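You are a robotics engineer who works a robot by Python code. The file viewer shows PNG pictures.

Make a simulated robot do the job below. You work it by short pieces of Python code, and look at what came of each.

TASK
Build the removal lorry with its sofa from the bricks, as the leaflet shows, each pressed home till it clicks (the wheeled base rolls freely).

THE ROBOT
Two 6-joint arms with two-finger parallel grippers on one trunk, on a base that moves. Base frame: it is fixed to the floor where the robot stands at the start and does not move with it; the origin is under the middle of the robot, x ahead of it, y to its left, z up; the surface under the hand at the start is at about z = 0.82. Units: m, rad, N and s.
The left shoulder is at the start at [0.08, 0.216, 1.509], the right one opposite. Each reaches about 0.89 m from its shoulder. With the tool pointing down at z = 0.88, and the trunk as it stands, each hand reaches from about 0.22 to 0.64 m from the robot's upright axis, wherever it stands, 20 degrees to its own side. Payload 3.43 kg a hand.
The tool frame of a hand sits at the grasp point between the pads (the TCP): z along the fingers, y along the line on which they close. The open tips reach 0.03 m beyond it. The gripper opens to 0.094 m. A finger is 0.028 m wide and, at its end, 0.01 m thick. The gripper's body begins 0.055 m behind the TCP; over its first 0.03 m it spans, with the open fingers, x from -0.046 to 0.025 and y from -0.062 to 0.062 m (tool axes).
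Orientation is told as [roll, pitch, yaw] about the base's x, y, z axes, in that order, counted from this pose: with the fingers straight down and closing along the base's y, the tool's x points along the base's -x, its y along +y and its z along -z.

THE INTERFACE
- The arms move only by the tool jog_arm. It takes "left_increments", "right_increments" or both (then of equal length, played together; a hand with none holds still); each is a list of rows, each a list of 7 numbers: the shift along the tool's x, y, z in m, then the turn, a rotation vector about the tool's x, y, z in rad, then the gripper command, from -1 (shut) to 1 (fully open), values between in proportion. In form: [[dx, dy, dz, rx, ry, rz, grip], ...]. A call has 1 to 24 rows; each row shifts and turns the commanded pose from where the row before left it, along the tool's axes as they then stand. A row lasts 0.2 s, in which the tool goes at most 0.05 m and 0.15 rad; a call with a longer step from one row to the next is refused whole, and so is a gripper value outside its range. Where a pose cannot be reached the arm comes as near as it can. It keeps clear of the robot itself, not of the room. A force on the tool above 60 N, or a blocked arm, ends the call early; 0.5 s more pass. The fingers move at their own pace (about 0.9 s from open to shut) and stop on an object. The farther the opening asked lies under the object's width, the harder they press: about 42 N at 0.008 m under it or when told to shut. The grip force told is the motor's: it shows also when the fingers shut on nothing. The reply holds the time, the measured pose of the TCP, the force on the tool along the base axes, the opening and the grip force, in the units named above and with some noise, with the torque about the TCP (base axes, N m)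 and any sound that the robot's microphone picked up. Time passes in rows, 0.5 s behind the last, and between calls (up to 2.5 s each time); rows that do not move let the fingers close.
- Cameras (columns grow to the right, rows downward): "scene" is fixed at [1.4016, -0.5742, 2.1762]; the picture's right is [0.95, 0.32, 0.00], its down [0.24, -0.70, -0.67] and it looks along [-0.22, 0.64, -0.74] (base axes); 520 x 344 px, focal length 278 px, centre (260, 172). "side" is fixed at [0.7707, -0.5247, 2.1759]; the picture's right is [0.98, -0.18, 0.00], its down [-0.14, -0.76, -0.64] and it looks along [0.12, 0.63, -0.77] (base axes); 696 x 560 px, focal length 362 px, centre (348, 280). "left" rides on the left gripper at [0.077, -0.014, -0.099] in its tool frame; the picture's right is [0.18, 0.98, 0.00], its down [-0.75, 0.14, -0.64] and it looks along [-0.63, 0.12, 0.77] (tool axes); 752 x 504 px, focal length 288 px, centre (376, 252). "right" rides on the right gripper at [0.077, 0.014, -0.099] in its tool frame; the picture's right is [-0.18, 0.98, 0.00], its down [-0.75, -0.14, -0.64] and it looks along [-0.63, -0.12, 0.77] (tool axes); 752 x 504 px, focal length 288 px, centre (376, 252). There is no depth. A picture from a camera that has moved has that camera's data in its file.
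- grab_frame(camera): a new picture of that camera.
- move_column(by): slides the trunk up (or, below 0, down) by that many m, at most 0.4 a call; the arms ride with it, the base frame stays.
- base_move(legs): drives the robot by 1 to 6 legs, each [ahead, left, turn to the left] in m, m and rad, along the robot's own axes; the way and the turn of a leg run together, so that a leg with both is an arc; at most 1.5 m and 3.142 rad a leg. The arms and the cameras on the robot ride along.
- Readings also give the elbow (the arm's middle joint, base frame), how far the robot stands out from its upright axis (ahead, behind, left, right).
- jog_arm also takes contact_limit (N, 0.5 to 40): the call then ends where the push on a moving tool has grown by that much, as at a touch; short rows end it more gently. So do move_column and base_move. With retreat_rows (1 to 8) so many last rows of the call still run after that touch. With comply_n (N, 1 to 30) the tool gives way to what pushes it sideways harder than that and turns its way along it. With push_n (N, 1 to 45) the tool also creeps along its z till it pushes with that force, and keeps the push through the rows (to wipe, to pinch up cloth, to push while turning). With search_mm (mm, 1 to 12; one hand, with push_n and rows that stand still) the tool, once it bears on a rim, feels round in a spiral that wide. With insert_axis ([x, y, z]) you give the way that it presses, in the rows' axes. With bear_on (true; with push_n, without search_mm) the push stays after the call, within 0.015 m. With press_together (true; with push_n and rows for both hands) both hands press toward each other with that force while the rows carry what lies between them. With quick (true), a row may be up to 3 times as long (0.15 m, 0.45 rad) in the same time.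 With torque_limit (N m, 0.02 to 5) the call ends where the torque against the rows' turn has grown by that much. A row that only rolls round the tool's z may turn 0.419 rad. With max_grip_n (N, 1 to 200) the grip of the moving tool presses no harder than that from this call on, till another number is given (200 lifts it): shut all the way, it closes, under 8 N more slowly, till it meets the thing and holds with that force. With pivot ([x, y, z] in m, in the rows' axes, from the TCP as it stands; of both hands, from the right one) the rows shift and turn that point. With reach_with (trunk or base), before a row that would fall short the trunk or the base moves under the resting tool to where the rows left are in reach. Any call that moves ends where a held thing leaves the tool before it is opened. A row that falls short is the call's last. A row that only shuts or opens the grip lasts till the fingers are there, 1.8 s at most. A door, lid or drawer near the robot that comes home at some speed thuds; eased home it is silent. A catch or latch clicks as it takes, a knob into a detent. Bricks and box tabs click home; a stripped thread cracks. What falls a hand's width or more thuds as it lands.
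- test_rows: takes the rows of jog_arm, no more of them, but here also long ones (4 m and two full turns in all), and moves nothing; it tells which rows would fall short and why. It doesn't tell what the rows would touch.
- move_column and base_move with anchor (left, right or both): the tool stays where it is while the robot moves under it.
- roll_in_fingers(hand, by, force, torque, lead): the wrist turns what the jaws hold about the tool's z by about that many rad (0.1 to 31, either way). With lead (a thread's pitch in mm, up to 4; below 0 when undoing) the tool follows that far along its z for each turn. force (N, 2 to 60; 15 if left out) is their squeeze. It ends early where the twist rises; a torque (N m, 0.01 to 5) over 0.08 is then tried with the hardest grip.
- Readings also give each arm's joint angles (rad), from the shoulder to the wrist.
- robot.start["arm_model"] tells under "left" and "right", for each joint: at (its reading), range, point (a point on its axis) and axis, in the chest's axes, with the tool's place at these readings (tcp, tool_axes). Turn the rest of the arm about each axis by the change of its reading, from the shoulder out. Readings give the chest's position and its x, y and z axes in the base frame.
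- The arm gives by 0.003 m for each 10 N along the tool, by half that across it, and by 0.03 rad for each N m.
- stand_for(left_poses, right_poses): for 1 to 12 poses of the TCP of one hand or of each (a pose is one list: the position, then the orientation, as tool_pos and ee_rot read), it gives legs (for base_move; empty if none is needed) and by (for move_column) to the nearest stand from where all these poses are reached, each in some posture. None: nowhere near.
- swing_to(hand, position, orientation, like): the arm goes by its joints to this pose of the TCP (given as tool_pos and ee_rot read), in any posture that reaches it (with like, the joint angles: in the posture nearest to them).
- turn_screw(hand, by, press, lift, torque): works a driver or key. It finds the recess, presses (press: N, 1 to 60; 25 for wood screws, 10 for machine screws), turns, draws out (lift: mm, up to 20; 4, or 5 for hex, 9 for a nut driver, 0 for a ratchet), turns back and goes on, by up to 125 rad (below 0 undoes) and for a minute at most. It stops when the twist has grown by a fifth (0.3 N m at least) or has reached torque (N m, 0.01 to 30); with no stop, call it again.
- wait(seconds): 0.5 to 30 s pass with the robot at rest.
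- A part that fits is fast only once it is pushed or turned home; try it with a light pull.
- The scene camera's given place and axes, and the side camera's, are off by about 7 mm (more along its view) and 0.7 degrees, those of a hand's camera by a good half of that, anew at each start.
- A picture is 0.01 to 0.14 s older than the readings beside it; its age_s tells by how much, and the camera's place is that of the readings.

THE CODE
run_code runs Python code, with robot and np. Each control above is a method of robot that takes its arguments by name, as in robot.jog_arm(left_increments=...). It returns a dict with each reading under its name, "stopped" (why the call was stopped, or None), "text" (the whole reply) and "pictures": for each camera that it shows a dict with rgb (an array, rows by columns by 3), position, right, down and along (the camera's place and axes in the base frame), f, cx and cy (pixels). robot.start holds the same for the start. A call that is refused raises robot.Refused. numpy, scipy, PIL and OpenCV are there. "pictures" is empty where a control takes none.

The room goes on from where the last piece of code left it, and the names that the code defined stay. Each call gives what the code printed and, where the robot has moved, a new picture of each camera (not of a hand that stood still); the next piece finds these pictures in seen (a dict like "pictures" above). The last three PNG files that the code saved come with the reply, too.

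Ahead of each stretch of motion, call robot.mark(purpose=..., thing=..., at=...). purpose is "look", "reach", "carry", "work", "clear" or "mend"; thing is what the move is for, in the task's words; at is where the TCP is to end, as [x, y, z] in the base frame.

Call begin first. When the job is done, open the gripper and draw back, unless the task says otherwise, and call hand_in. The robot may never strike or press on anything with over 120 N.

Request:
begin()

```text
The code runs in /workdir/runs/start0.
clock: 0.0
left_tool_pos: [0.441, 0.5817, 1.0518]
left_ee_rot: [0.001, 0.001, 0.001]
left_force: [-0.3, -0.1, -0.4]
left_torque: [-0.01, -0.02, 0.03]
left_grip_width: 0.0944
left_gripper_force: 0.1
left_joint angles: [0.792, 0.475, 0.0, 1.379, 0.0, -1.854, -0.792]
left_elbow: [0.2195, 0.3577, 1.2044]
right_tool_pos: [0.6163, -0.1661, 1.123]
right_ee_rot: [0.001, -0.001, 0.001]
right_force: [0.8, 0.1, 1.3]
right_torque: [-0.02, 0.01, -0.02]
right_grip_width: 0.0938
right_gripper_force: 0.1
right_joint angles: [-0.091, 0.595, 0.0, 1.405, 0.0, -2.0, 0.091]
right_elbow: [0.3146, -0.1938, 1.2291]
trunk travel left (down, up): [-0.84, 0.0]
robot x, y, heading: [-0.0006, 0.0003, -0.002]
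stands out: [0.662, 0.332, 0.644, 0.304]
chest position: [0.0011, -0.0002, 1.5086]
chest axes: [[1.0, 0.0, -0.0003], [0.0, 1.0, -0.0001], [0.0003, 0.0001, 1.0]]
at 0 s; pictures: scene, right, left, side
```

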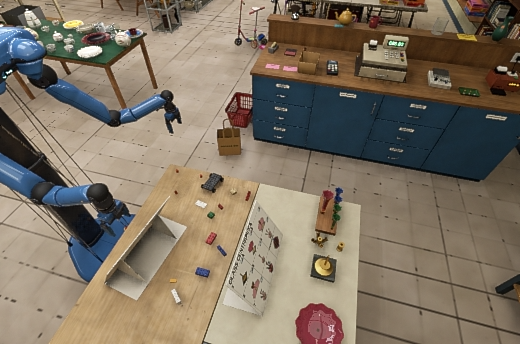

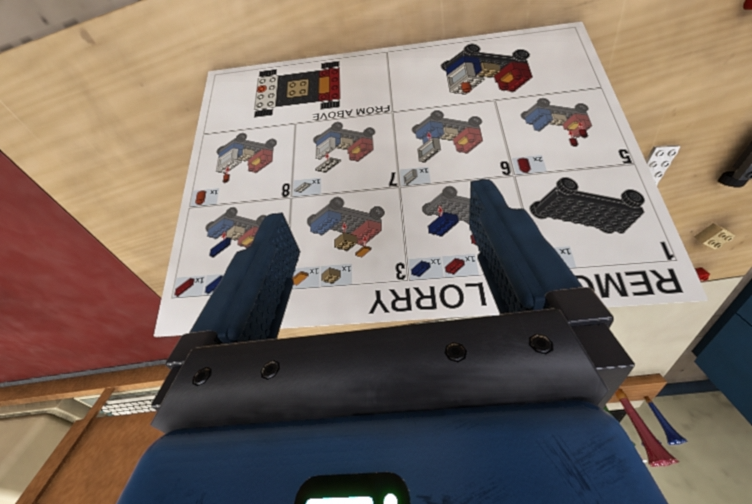

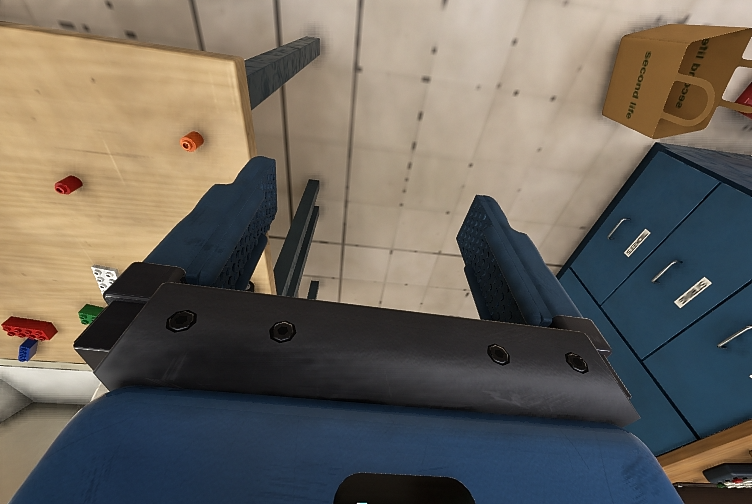

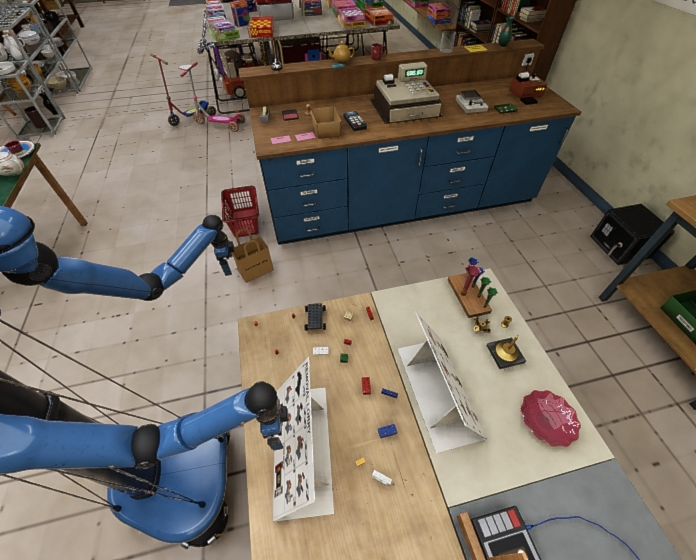

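```python
from PIL import Image
import cv2
P=robot.start["pictures"]
for k,v in P.items():
    print(k,{a:(b if a!='rgb' else b.shape) for a,b in v.items()})
print(robot.start.keys())
print(robot.start['arm_model'])
def crop(p,box,s,name,rot=False):
    im=Image.fromarray(p['rgb'] if isinstance(p,dict) else p).crop(box)
    im=im.resize((int(im.width*s),int(im.height*s)),Image.BICUBIC)
    if rot: im=im.rotate(180)
    im.save(name)
crop(P['right'],(150,10,720,340),2.6,'a.png',True)
crop(P['side'],(230,280,450,520),5,'b.png')
crop(P['scene'],(140,160,290,320),6,'c.png')
```

```text
scene {'position': array([ 1.4016, -0.5742,  2.1762]), 'right': array([0.9469, 0.3216, 0.    ]), 'down': array([ 0.2378, -0.7002, -0.6731]), 'along': array([-0.2165,  0.6374, -0.7395]), 'f': 277.6, 'cx': 260.0, 'cy': 172.0, 'age_s': 0.098, 'rgb': (344, 520, 3)}
right {'position': array([ 0.5401, -0.1522,  1.2208]), 'right': array([ 0.183 ,  0.9831, -0.0013]), 'down': array([ 0.7544, -0.1396,  0.6414]), 'along': array([ 0.6304, -0.1185, -0.7671]), 'f': 288.5, 'cx': 376.0, 'cy': 252.0, 'age_s': 0.072, 'rgb': (504, 752, 3)}
left {'position': array([0.3649, 0.5675, 1.1505]), 'right': array([-1.835e-01,  9.830e-01,  4.000e-04]), 'down': array([0.7544, 0.1406, 0.6412]), 'along': array([ 0.6302,  0.1181, -0.7674]), 'f': 288.5, 'cx': 376.0, 'cy': 252.0, 'age_s': 0.073, 'rgb': (504, 752, 3)}
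side {'position': array([ 0.7707, -0.5247,  2.1759]), 'right': array([ 0.9831, -0.1831,  0.    ]), 'down': array([-0.1411, -0.7577, -0.6371]), 'along': array([ 0.1167,  0.6264, -0.7707]), 'f': 361.6, 'cx': 348.0, 'cy': 280.0, 'age_s': 0.07, 'rgb': (560, 696, 3)}
dict_keys(['stopped', 'text', 'clock', 'left_tool_pos', 'left_ee_rot', 'left_force', 'left_torque', 'left_grip_width', 'left_gripper_force', 'left_joint angles', 'left_elbow', 'right_tool_pos', 'right_ee_rot', 'right_force', 'right_torque', 'right_grip_width', 'right_gripper_force', 'right_joint angles', 'right_elbow', 'trunk travel left (down, up)', 'robot x, y, heading', 'stands out', 'chest position', 'chest axes', 'pictures', 'arm_model'])
{'left': {'at': [0.79238, 0.47473, 0.0, 1.37881, 0.0, -1.85371, -0.79238], 'range': [[-1.8675, 1.8675], [-1.15192, 2.16421], [0.0, 0.0], [0.03491, 2.56563], [-2.86234, 2.86234], [-2.00713, 2.00713], [-3.00197, 3.00197]], 'point': [[0.0796, 0.2155, 0.1021], [0.0796, 0.2155, 0.0003], [0.1145, 0.2509, -0.0964], [0.2191, 0.3569, -0.3051], [0.2949, 0.4338, -0.3123], [0.4405, 0.5814, -0.252], [0.4405, 0.5814, -0.322]], 'axis': [[-0.0003, -0.0001, 1.0], [0.712, -0.7022, 0.0001], [0.0, 0.0, 0.0], [0.712, -0.7022, 0.0001], [-0.6742, -0.6837, -0.2793], [0.712, -0.7022, 0.0001], [-0.0002, -0.0001, 1.0]], 'slides': [False, False, False, False, False, False, False], 'tcp': [0.4406, 0.5814, -0.457], 'tool_axes': [[-1.0, 0.0, -0.0002], [0.0, 1.0, 0.0001], [0.0002, 0.0001, -1.0]]}, 'right': {'at': [-0.09093, 0.59498, 0.0, 1.40482, 0.0, -1.9998, 0.09093], 'range': [[-1.8675, 1.8675], [-1.15192, 2.16421], [0.0, 0.0], [0.03491, 2.56563], [-2.86234, 2.86234], [-2.00713, 2.00713], [-3.00197, 3.00197]], 'point': [[0.0796, -0.2158, 0.1021], [0.0796, -0.2158, 0.0002], [0.1403, -0.2102, -0.0898], [0.3125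, -0.1945, -0.2791], [0.4199, -0.1847, -0.2705], [0.6154, -0.1669, -0.1806], [0.6154, -0.1669, -0.2506]], 'axis': [[0.0003, 0.0001, -1.0], [0.0909, -0.9959, -0.0001], [0.0, 0.0, 0.0], [0.0909, -0.9959, -0.0001], [0.9055, 0.0826, 0.4163], [0.0908, -0.9959, 0.0], [0.0004, 0.0001, -1.0]], 'slides': [False, False, False, False, False, False, False], 'tcp': [0.6155, -0.1669, -0.3856], 'tool_axes': [[-1.0, 0.0, -0.0004], [0.0, 1.0, 0.0001], [0.0004, 0.0001, -1.0]]}}
at 0 s; pictures: a.png, b.png, c.png
```

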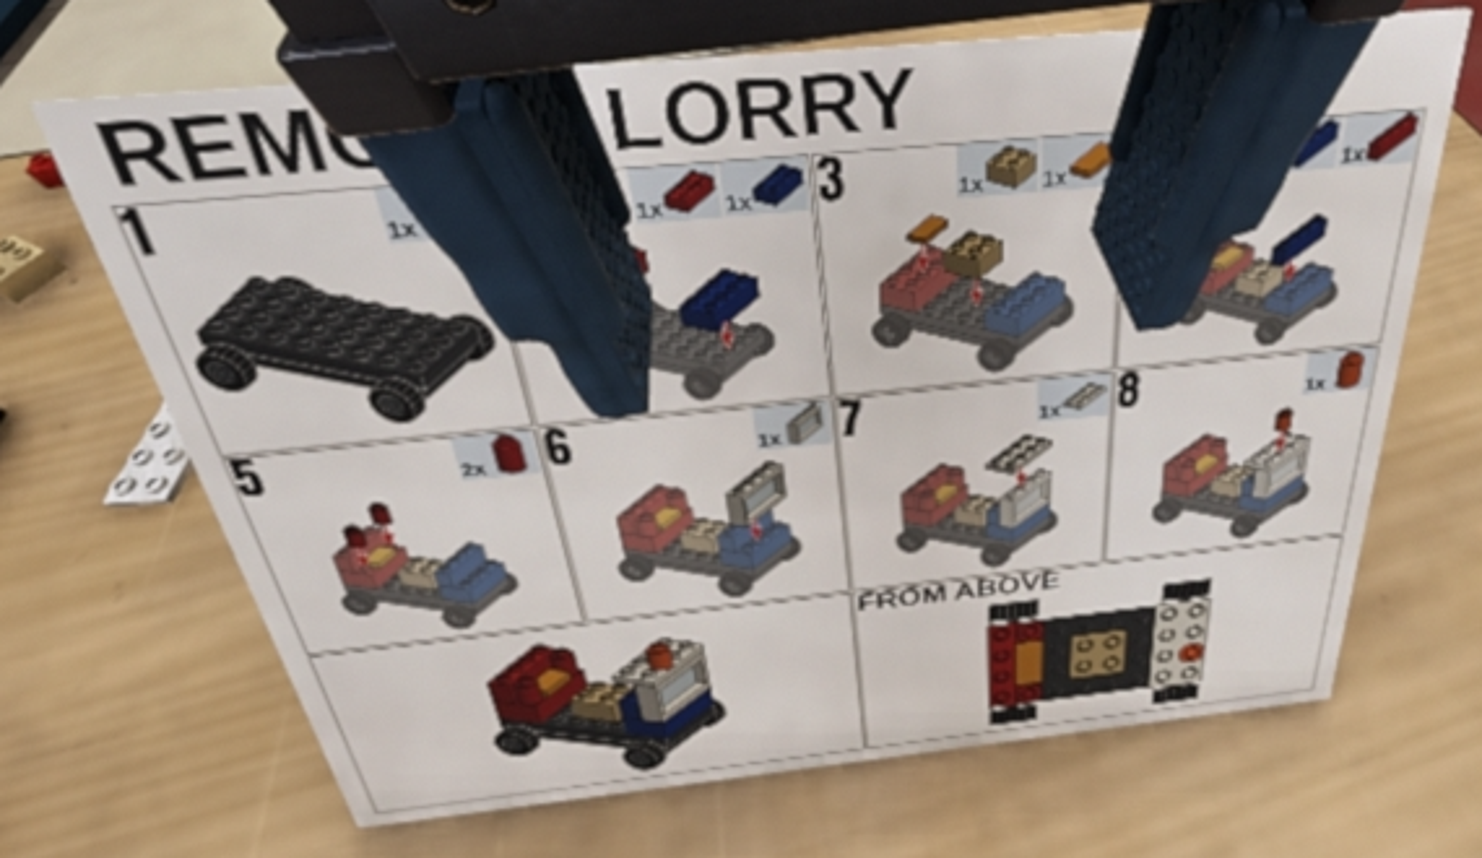

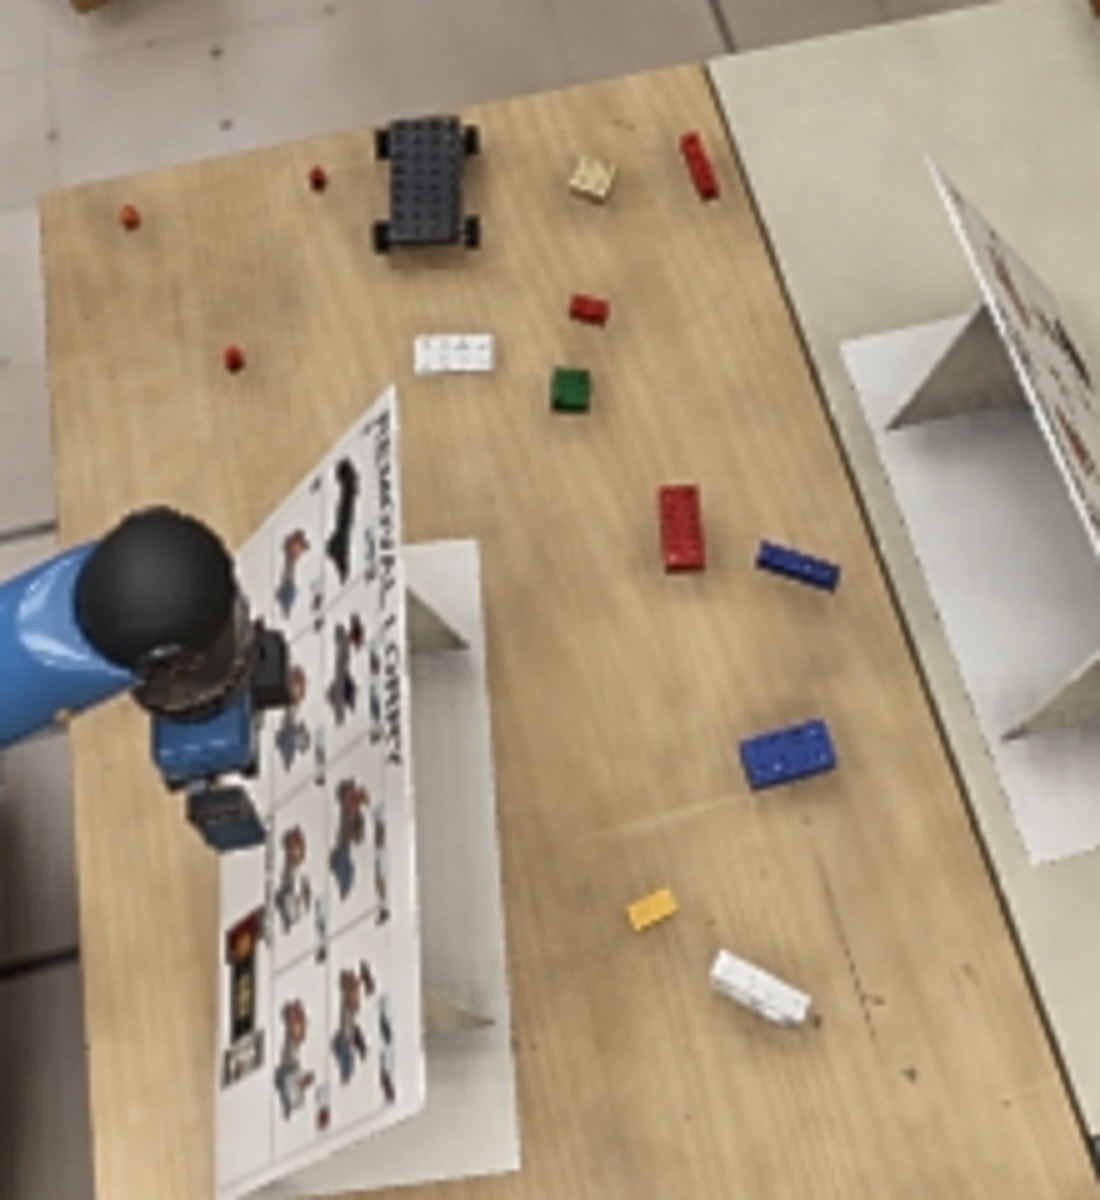

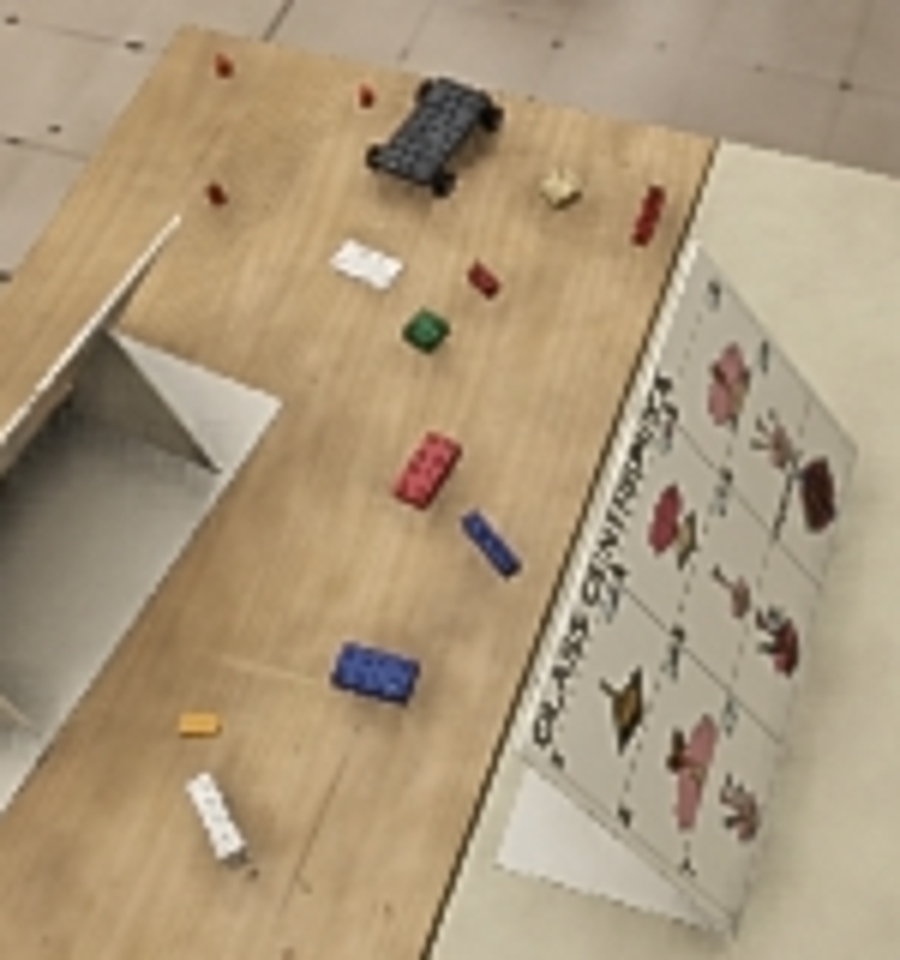

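```python
def grab(cam,n=1):
    fr=[robot.grab_frame(camera=cam)['pictures'][cam] for i in range(n)]
    p=dict(fr[-1]); p['rgb']=np.clip(np.mean([f['rgb'].astype(float) for f in fr],0)+.5,0,255).astype(np.uint8)
    for k in ('position','right','down','along'):
        p[k]=np.mean([f[k] for f in fr],0)
    return p
def ray(p,u,v):
    d=np.array(p['along'])+(u-p['cx'])/p['f']*np.array(p['right'])+(v-p['cy'])/p['f']*np.array(p['down'])
    return np.array(p['position']),d/np.linalg.norm(d)
def onz(p,u,v,z):
    o,d=ray(p,u,v); return o+d*(z-o[2])/d[2]
def proj(p,X):
    X=np.array(X)-p['position']
    zz=X@p['along']
    return np.stack([p['cx']+p['f']*(X@p['right'])/zz,p['cy']+p['f']*(X@p['down'])/zz],-1)
def tri(obs):
    A=np.zeros((3,3));b=np.zeros(3)
    for p,u,v in obs:
        o,d=ray(p,u,v);M=np.eye(3)-np.outer(d,d);A+=M;b+=M@o
    X=np.linalg.solve(A,b)
    return X,[np.round(proj(p,X)-[u,v],1) for p,u,v in obs]
import time
t=time.time()
R0=grab('right',10);S0=grab('side',10);C0=grab('scene',10);L0=grab('left',10)
print(time.time()-t, R0['position'],R0['along'])
r=robot.grab_frame(camera='right');print(r['text'])
src=np.float32([[706,302],[154,337],[208,71],[582,22]])
W,H=1600,1130
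Hm=cv2.getPerspectiveTransform(src,np.float32([[0,0],[W,0],[W,H],[0,H]]))
rect=cv2.warpPerspective(R0['rgb'],Hm,(W,H),flags=cv2.INTER_LANCZOS4)
Image.fromarray(rect).save('a.png')
crop(S0,(240,290,410,410),8,'b.png')
crop(S0,(330,370,420,500),8,'c.png')
```

```text
18.49861764907837 [ 0.5401 -0.1522  1.2208] [ 0.6304 -0.1185 -0.7671]
taken
at 0 s; pictures: a.png, b.png, c.png
```

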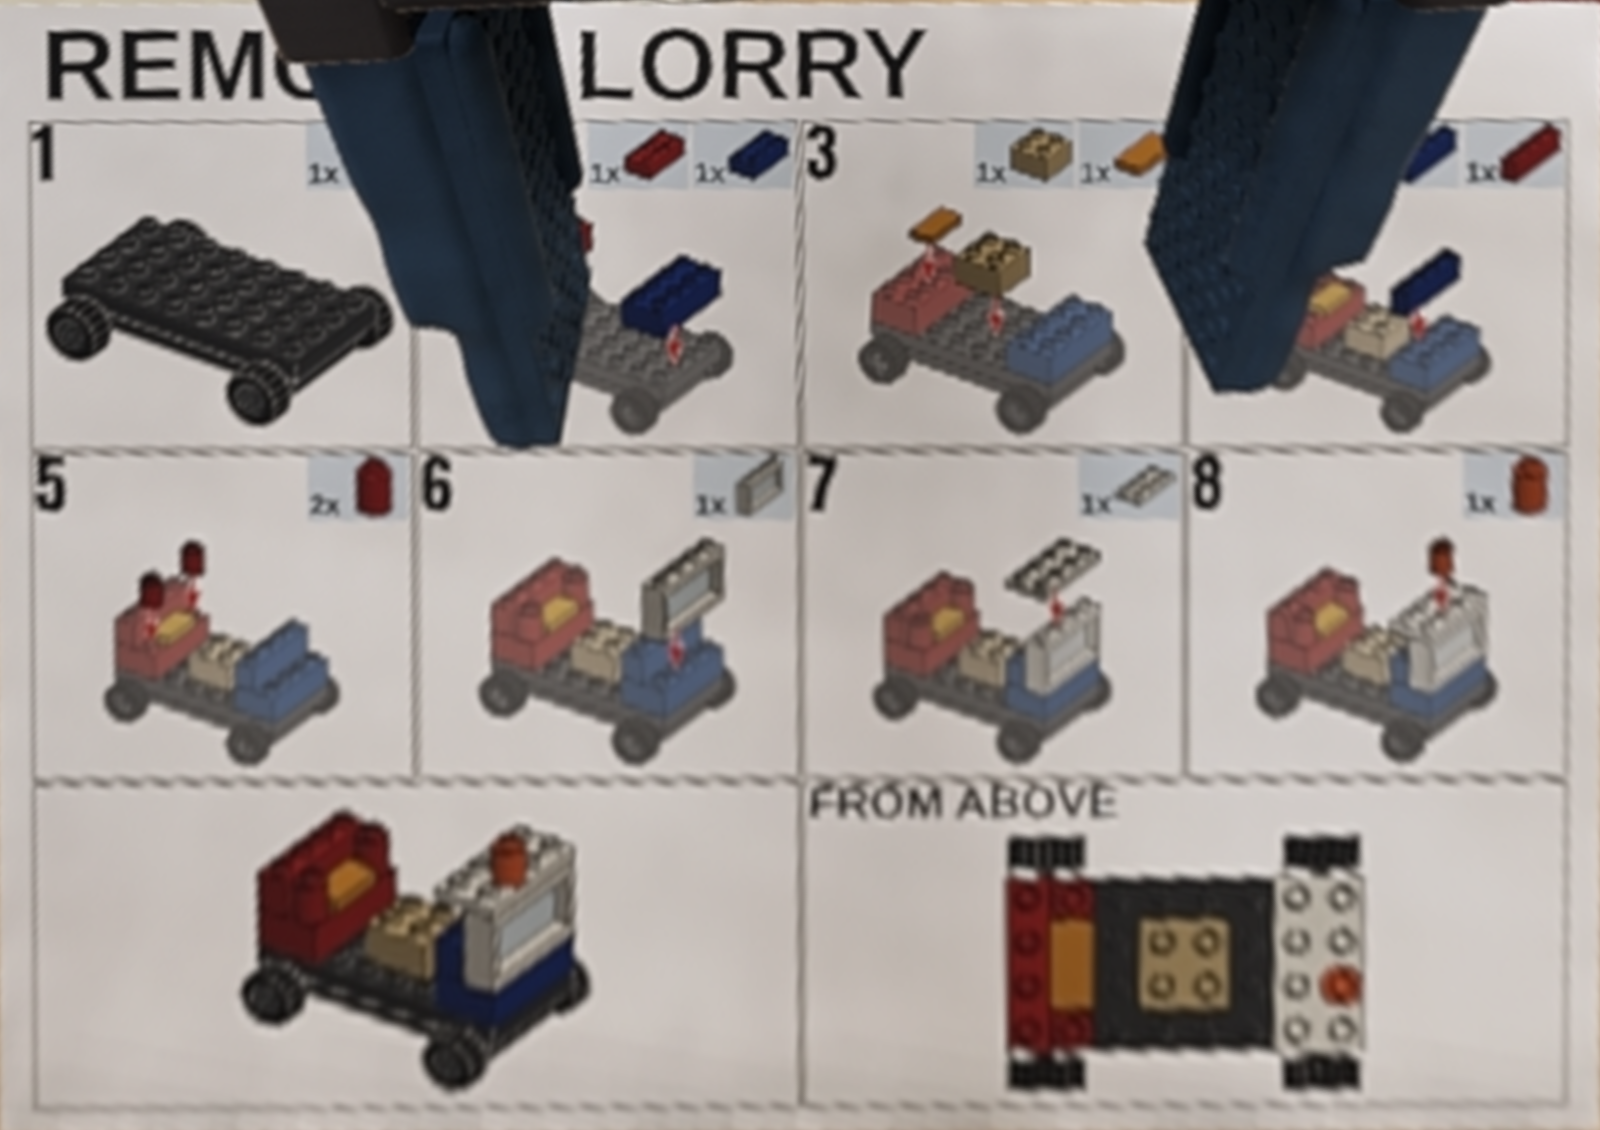

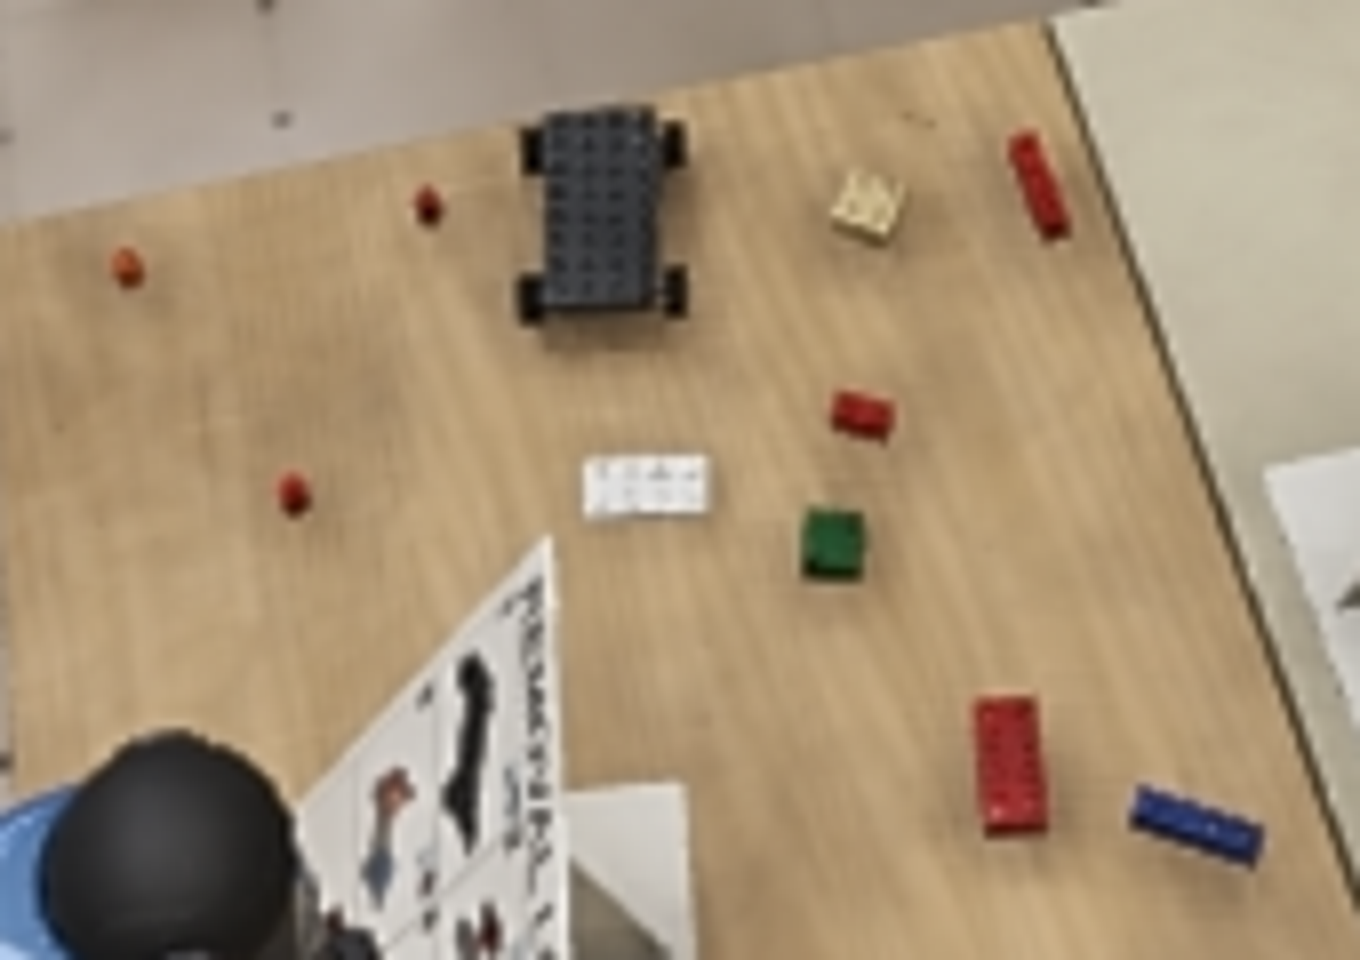

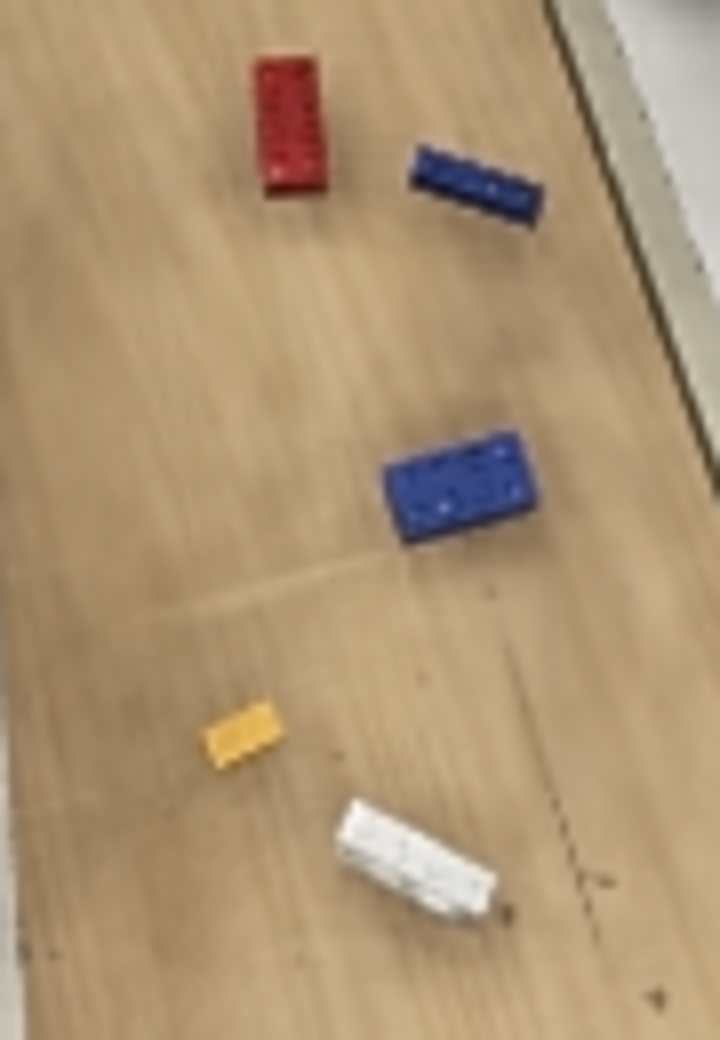

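```python
def s1(x,y): return (240+x/8,290+y/8)
def s2(x,y): return (330+x/8,370+y/8)
def c1(x,y): return (140+x/6,160+y/6)
items={'orange':(s1(127,267),c1(224,66)),'rr1':(s1(428,205),c1(366,96)),'rr2':(s1(294,494),c1(217,194)),
'base':(s1(600,208),c1(433,128)),'tan':(s1(868,205),c1(560,188)),'red14':(s1(1039,185),c1(648,215)),'red12':(s1(863,415),c1(484,279)),
'plate':(s1(647,486),c1(366,264)),'green':(s1(833,543),c1(426,330)),'red24':(s1(1011,766),c1(427,470)),'blue14':(s1(1197,826),c1(491,543)),
'blue24':(s2(461,487),c1(376,673)),'tile':(s2(245,735),c1(199,724)),'win':(s2(416,860),c1(217,819))}
for k,(a,b) in items.items():
    X,e=tri([(S0,*a),(C0,*b)])
    print(k,X.round(4),e,onz(S0,*a,0.83).round(3),onz(C0,*b,0.83).round(3))
print('orange',tri([(S0,*items['orange'][0]),(C0,*items['orange'][1]),(L0,192,141)]))
print('rr2',tri([(S0,*items['rr2'][0]),(C0,*items['rr2'][1]),(L0,68,185)]))
print('leaf top left',tri([(S0,*s1(549,537)),(C0,*c1(178,216)),(R0,706,302)]))
print('leaf top right',tri([(S0,230+424/5,280+1110/5),(C0,104,283),(R0,154,337)]))
print('leaf bottom right',tri([(S0,230+218/5,280+1200/5),(R0,208,71)]))
for n,uv in {'tabFL':(238,319),'tabBL':(371,293),'tabFR':(250,559),'tabBR':(463,559),'foot1':s1(683,783),'foot2':(334,514)}.items(): print(n,onz(S0,*uv,0.82).round(3))
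print('leaf2 top',tri([(S0,230+927/5,280+157/5),(C0,*c1(697,242))]))
for a in [(545,112),(657,108),(655,308),(543,308)]: print(onz(S0,*s1(*a),0.85).round(4))
for a in [(584,456),(710,455),(710,514),(585,519)]: print(onz(S0,*s1(*a),0.825).round(4))
crop(rect,(200,780,660,1110),3,'a.png')
crop(rect,(430,450,1570,780),1.5,'b.png')
crop(rect,(800,110,1570,450),2,'c.png')
```

```text
orange [0.5454 0.3531 0.9096] [array([-0.1, -1.6]), array([-0.4,  0.9])] [0.531 0.4   0.83 ] [0.49 0.42 0.83]
rr1 [0.702  0.3637 0.9086] [array([-0.1, -1.5]), array([-0.4,  1. ])] [0.697 0.411 0.83 ] [0.657 0.43  0.83 ]
rr2 [0.6223 0.2061 0.907 ] [array([-0. , -1.5]), array([-0.4,  0.9])] [0.613 0.244 0.83 ] [0.574 0.26  0.83 ]
base [0.7908 0.3373 0.9211] [array([-0.1, -1.6]), array([-0.4,  1. ])] [0.792 0.391 0.83 ] [0.745 0.412 0.83 ]
tan [0.9307 0.3242 0.9015] [array([-0.1, -1.1]), array([-0.3,  0.7])] [0.939 0.366 0.83 ] [0.904 0.381 0.83 ]
red14 [1.0228 0.3211 0.9005] [array([-0.1, -1.2]), array([-0.3,  0.8])] [1.036 0.362 0.83 ] [1.001 0.377 0.83 ]
red12 [0.905  0.2011 0.9017] [array([-0.1, -1.4]), array([-0.4,  0.9])] [0.912 0.235 0.83 ] [0.876 0.251 0.83 ]
plate [0.7931 0.1819 0.9007] [array([-0.1, -1.4]), array([-0.4,  0.9])] [0.794 0.215 0.83 ] [0.758 0.23  0.83 ]
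green [0.8777 0.1342 0.9005] [array([-0.1, -1.3]), array([-0.4,  0.8])] [0.883 0.165 0.83 ] [0.848 0.179 0.83 ]
red24 [0.9387 0.008  0.8981] [array([-0.1, -1.2]), array([-0.4,  0.8])] [0.947 0.032 0.83 ] [0.914 0.044 0.83 ]
blue14 [ 1.0166 -0.0342  0.8947] [array([-0.1, -1.2]), array([-0.4,  0.8])] [ 1.028 -0.014  0.83 ] [ 0.997 -0.002  0.83 ]
blue24 [ 0.9759 -0.1624  0.8942] [array([-0.1, -1.1]), array([-0.3,  0.7])] [ 0.986 -0.148  0.83 ] [ 0.955 -0.138  0.83 ]
tile [ 0.8651 -0.2411  0.8936] [array([-0.1, -1. ]), array([-0.3,  0.6])] [ 0.869 -0.23   0.83 ] [ 0.838 -0.222  0.83 ]
win [ 0.9204 -0.3014  0.9102] [array([-0.1, -0.8]), array([-0.3,  0.5])] [ 0.93 -0.29  0.83] [ 0.89  -0.282  0.83 ]
orange (array([0.51436777, 0.39720378, 0.84472034]), [array([-4.6, -0.7]), array([1.1, 1.8]), array([ 1.8, 10.8])])
rr2 (array([0.59595208, 0.24154624, 0.84322032]), [array([-4.7, -0.5]), array([1.1, 1.9]), array([2.7, 9.3])])
leaf top left (array([0.73623455, 0.05205041, 1.09776872]), [array([-3.1,  0.4]), array([1.6, 2.7]), array([22.6, 10.3])])
leaf top right (array([ 0.70690502, -0.36996782,  1.08930196]), [array([-2.3,  5.8]), array([ 4.4, -2.6]), array([-6.2,  4.5])])
leaf bottom right (array([ 0.56327734, -0.34625022,  0.84030657]), [array([-2.2,  1.2]), array([5.1, 6.3])])
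tabFL [0.452 0.445 0.82 ]
tabBL [1.068 0.479 0.82 ]
tabFR [ 0.493 -0.427  0.82 ]
tabBR [ 1.115 -0.542  0.82 ]
foot1 [0.789 0.056 0.82 ]
foot2 [ 0.756 -0.361  0.82 ]
leaf2 top (array([1.13614637, 0.14712652, 1.13012223]), [array([-0.1, -1.3]), array([-0.3,  0.9])])
[0.7689 0.4478 0.85  ]
[0.8314 0.439  0.85  ]
[0.8121 0.3085 0.85  ]
[0.7532 0.3195 0.85  ]
[0.7637 0.241  0.825 ]
[0.8289 0.2294 0.825 ]
[0.8237 0.1954 0.825 ]
[0.7597 0.2044 0.825 ]
at 0 s; pictures: a.png, b.png, c.png
```

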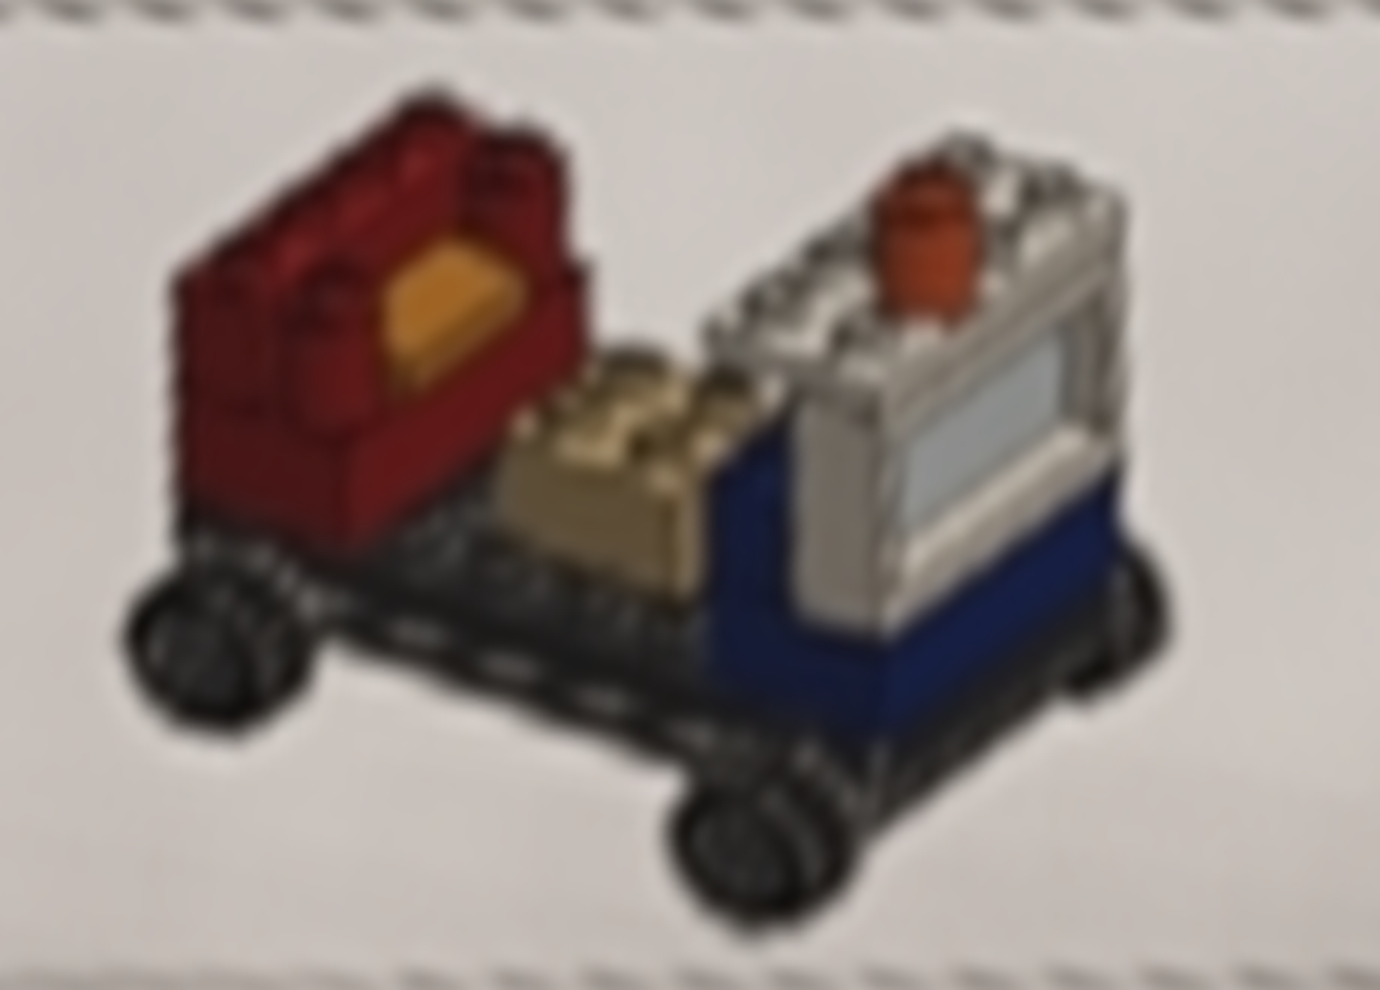

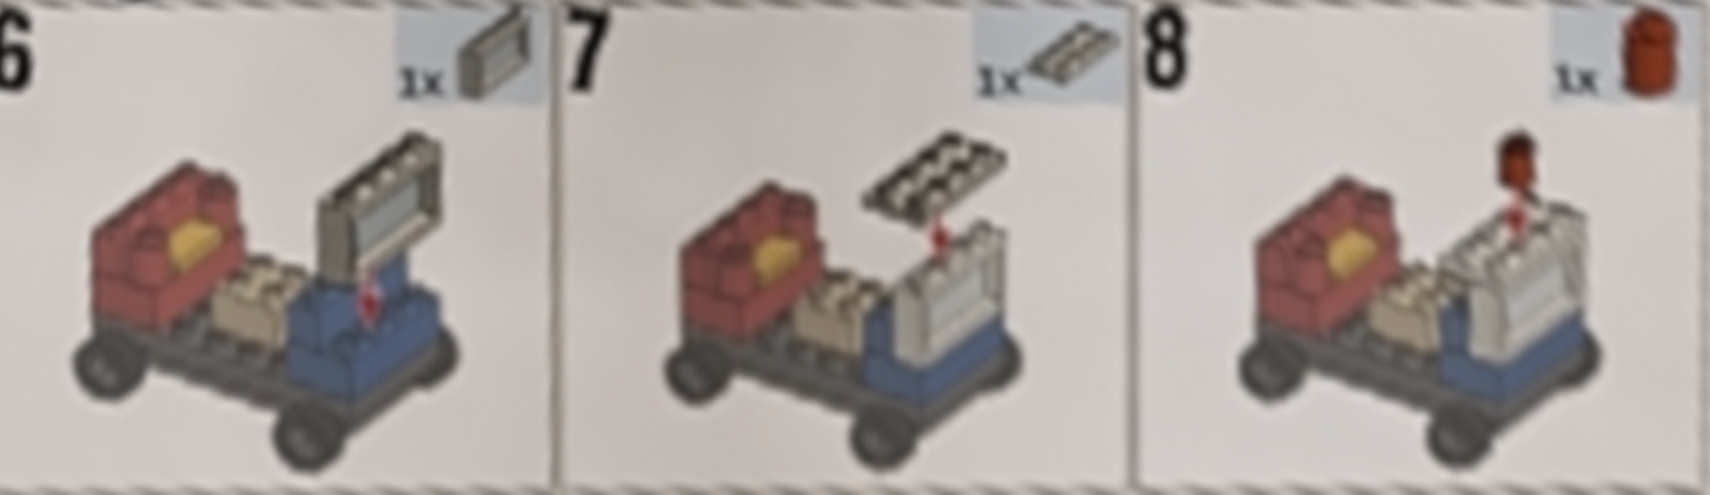

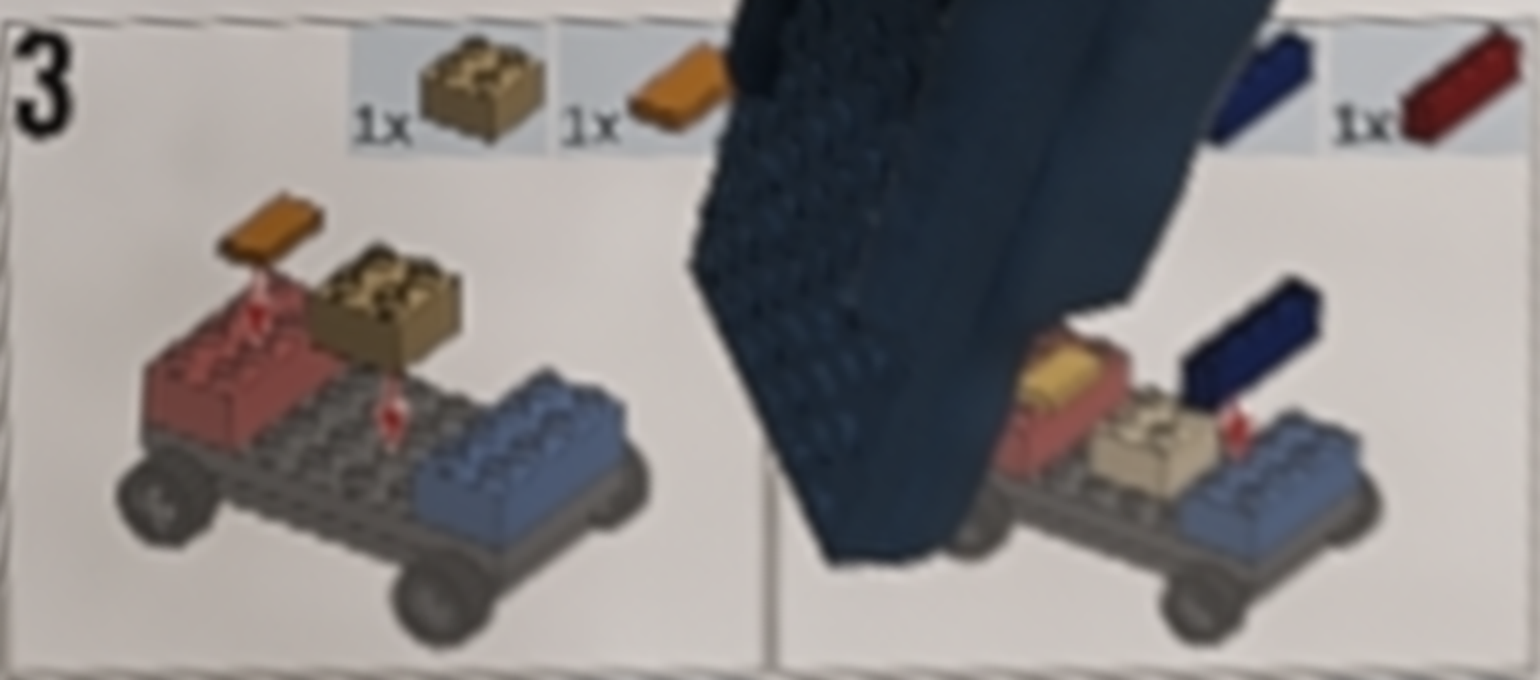

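```python
crop(S0,(0,180,330,560),3.5,'a.png')
crop(C0,(0,10,270,344),4,'b.png')
crop(L0,(0,0,400,400),3,'c.png')
```

```text
at 0 s; pictures: a.png, b.png, c.png
```

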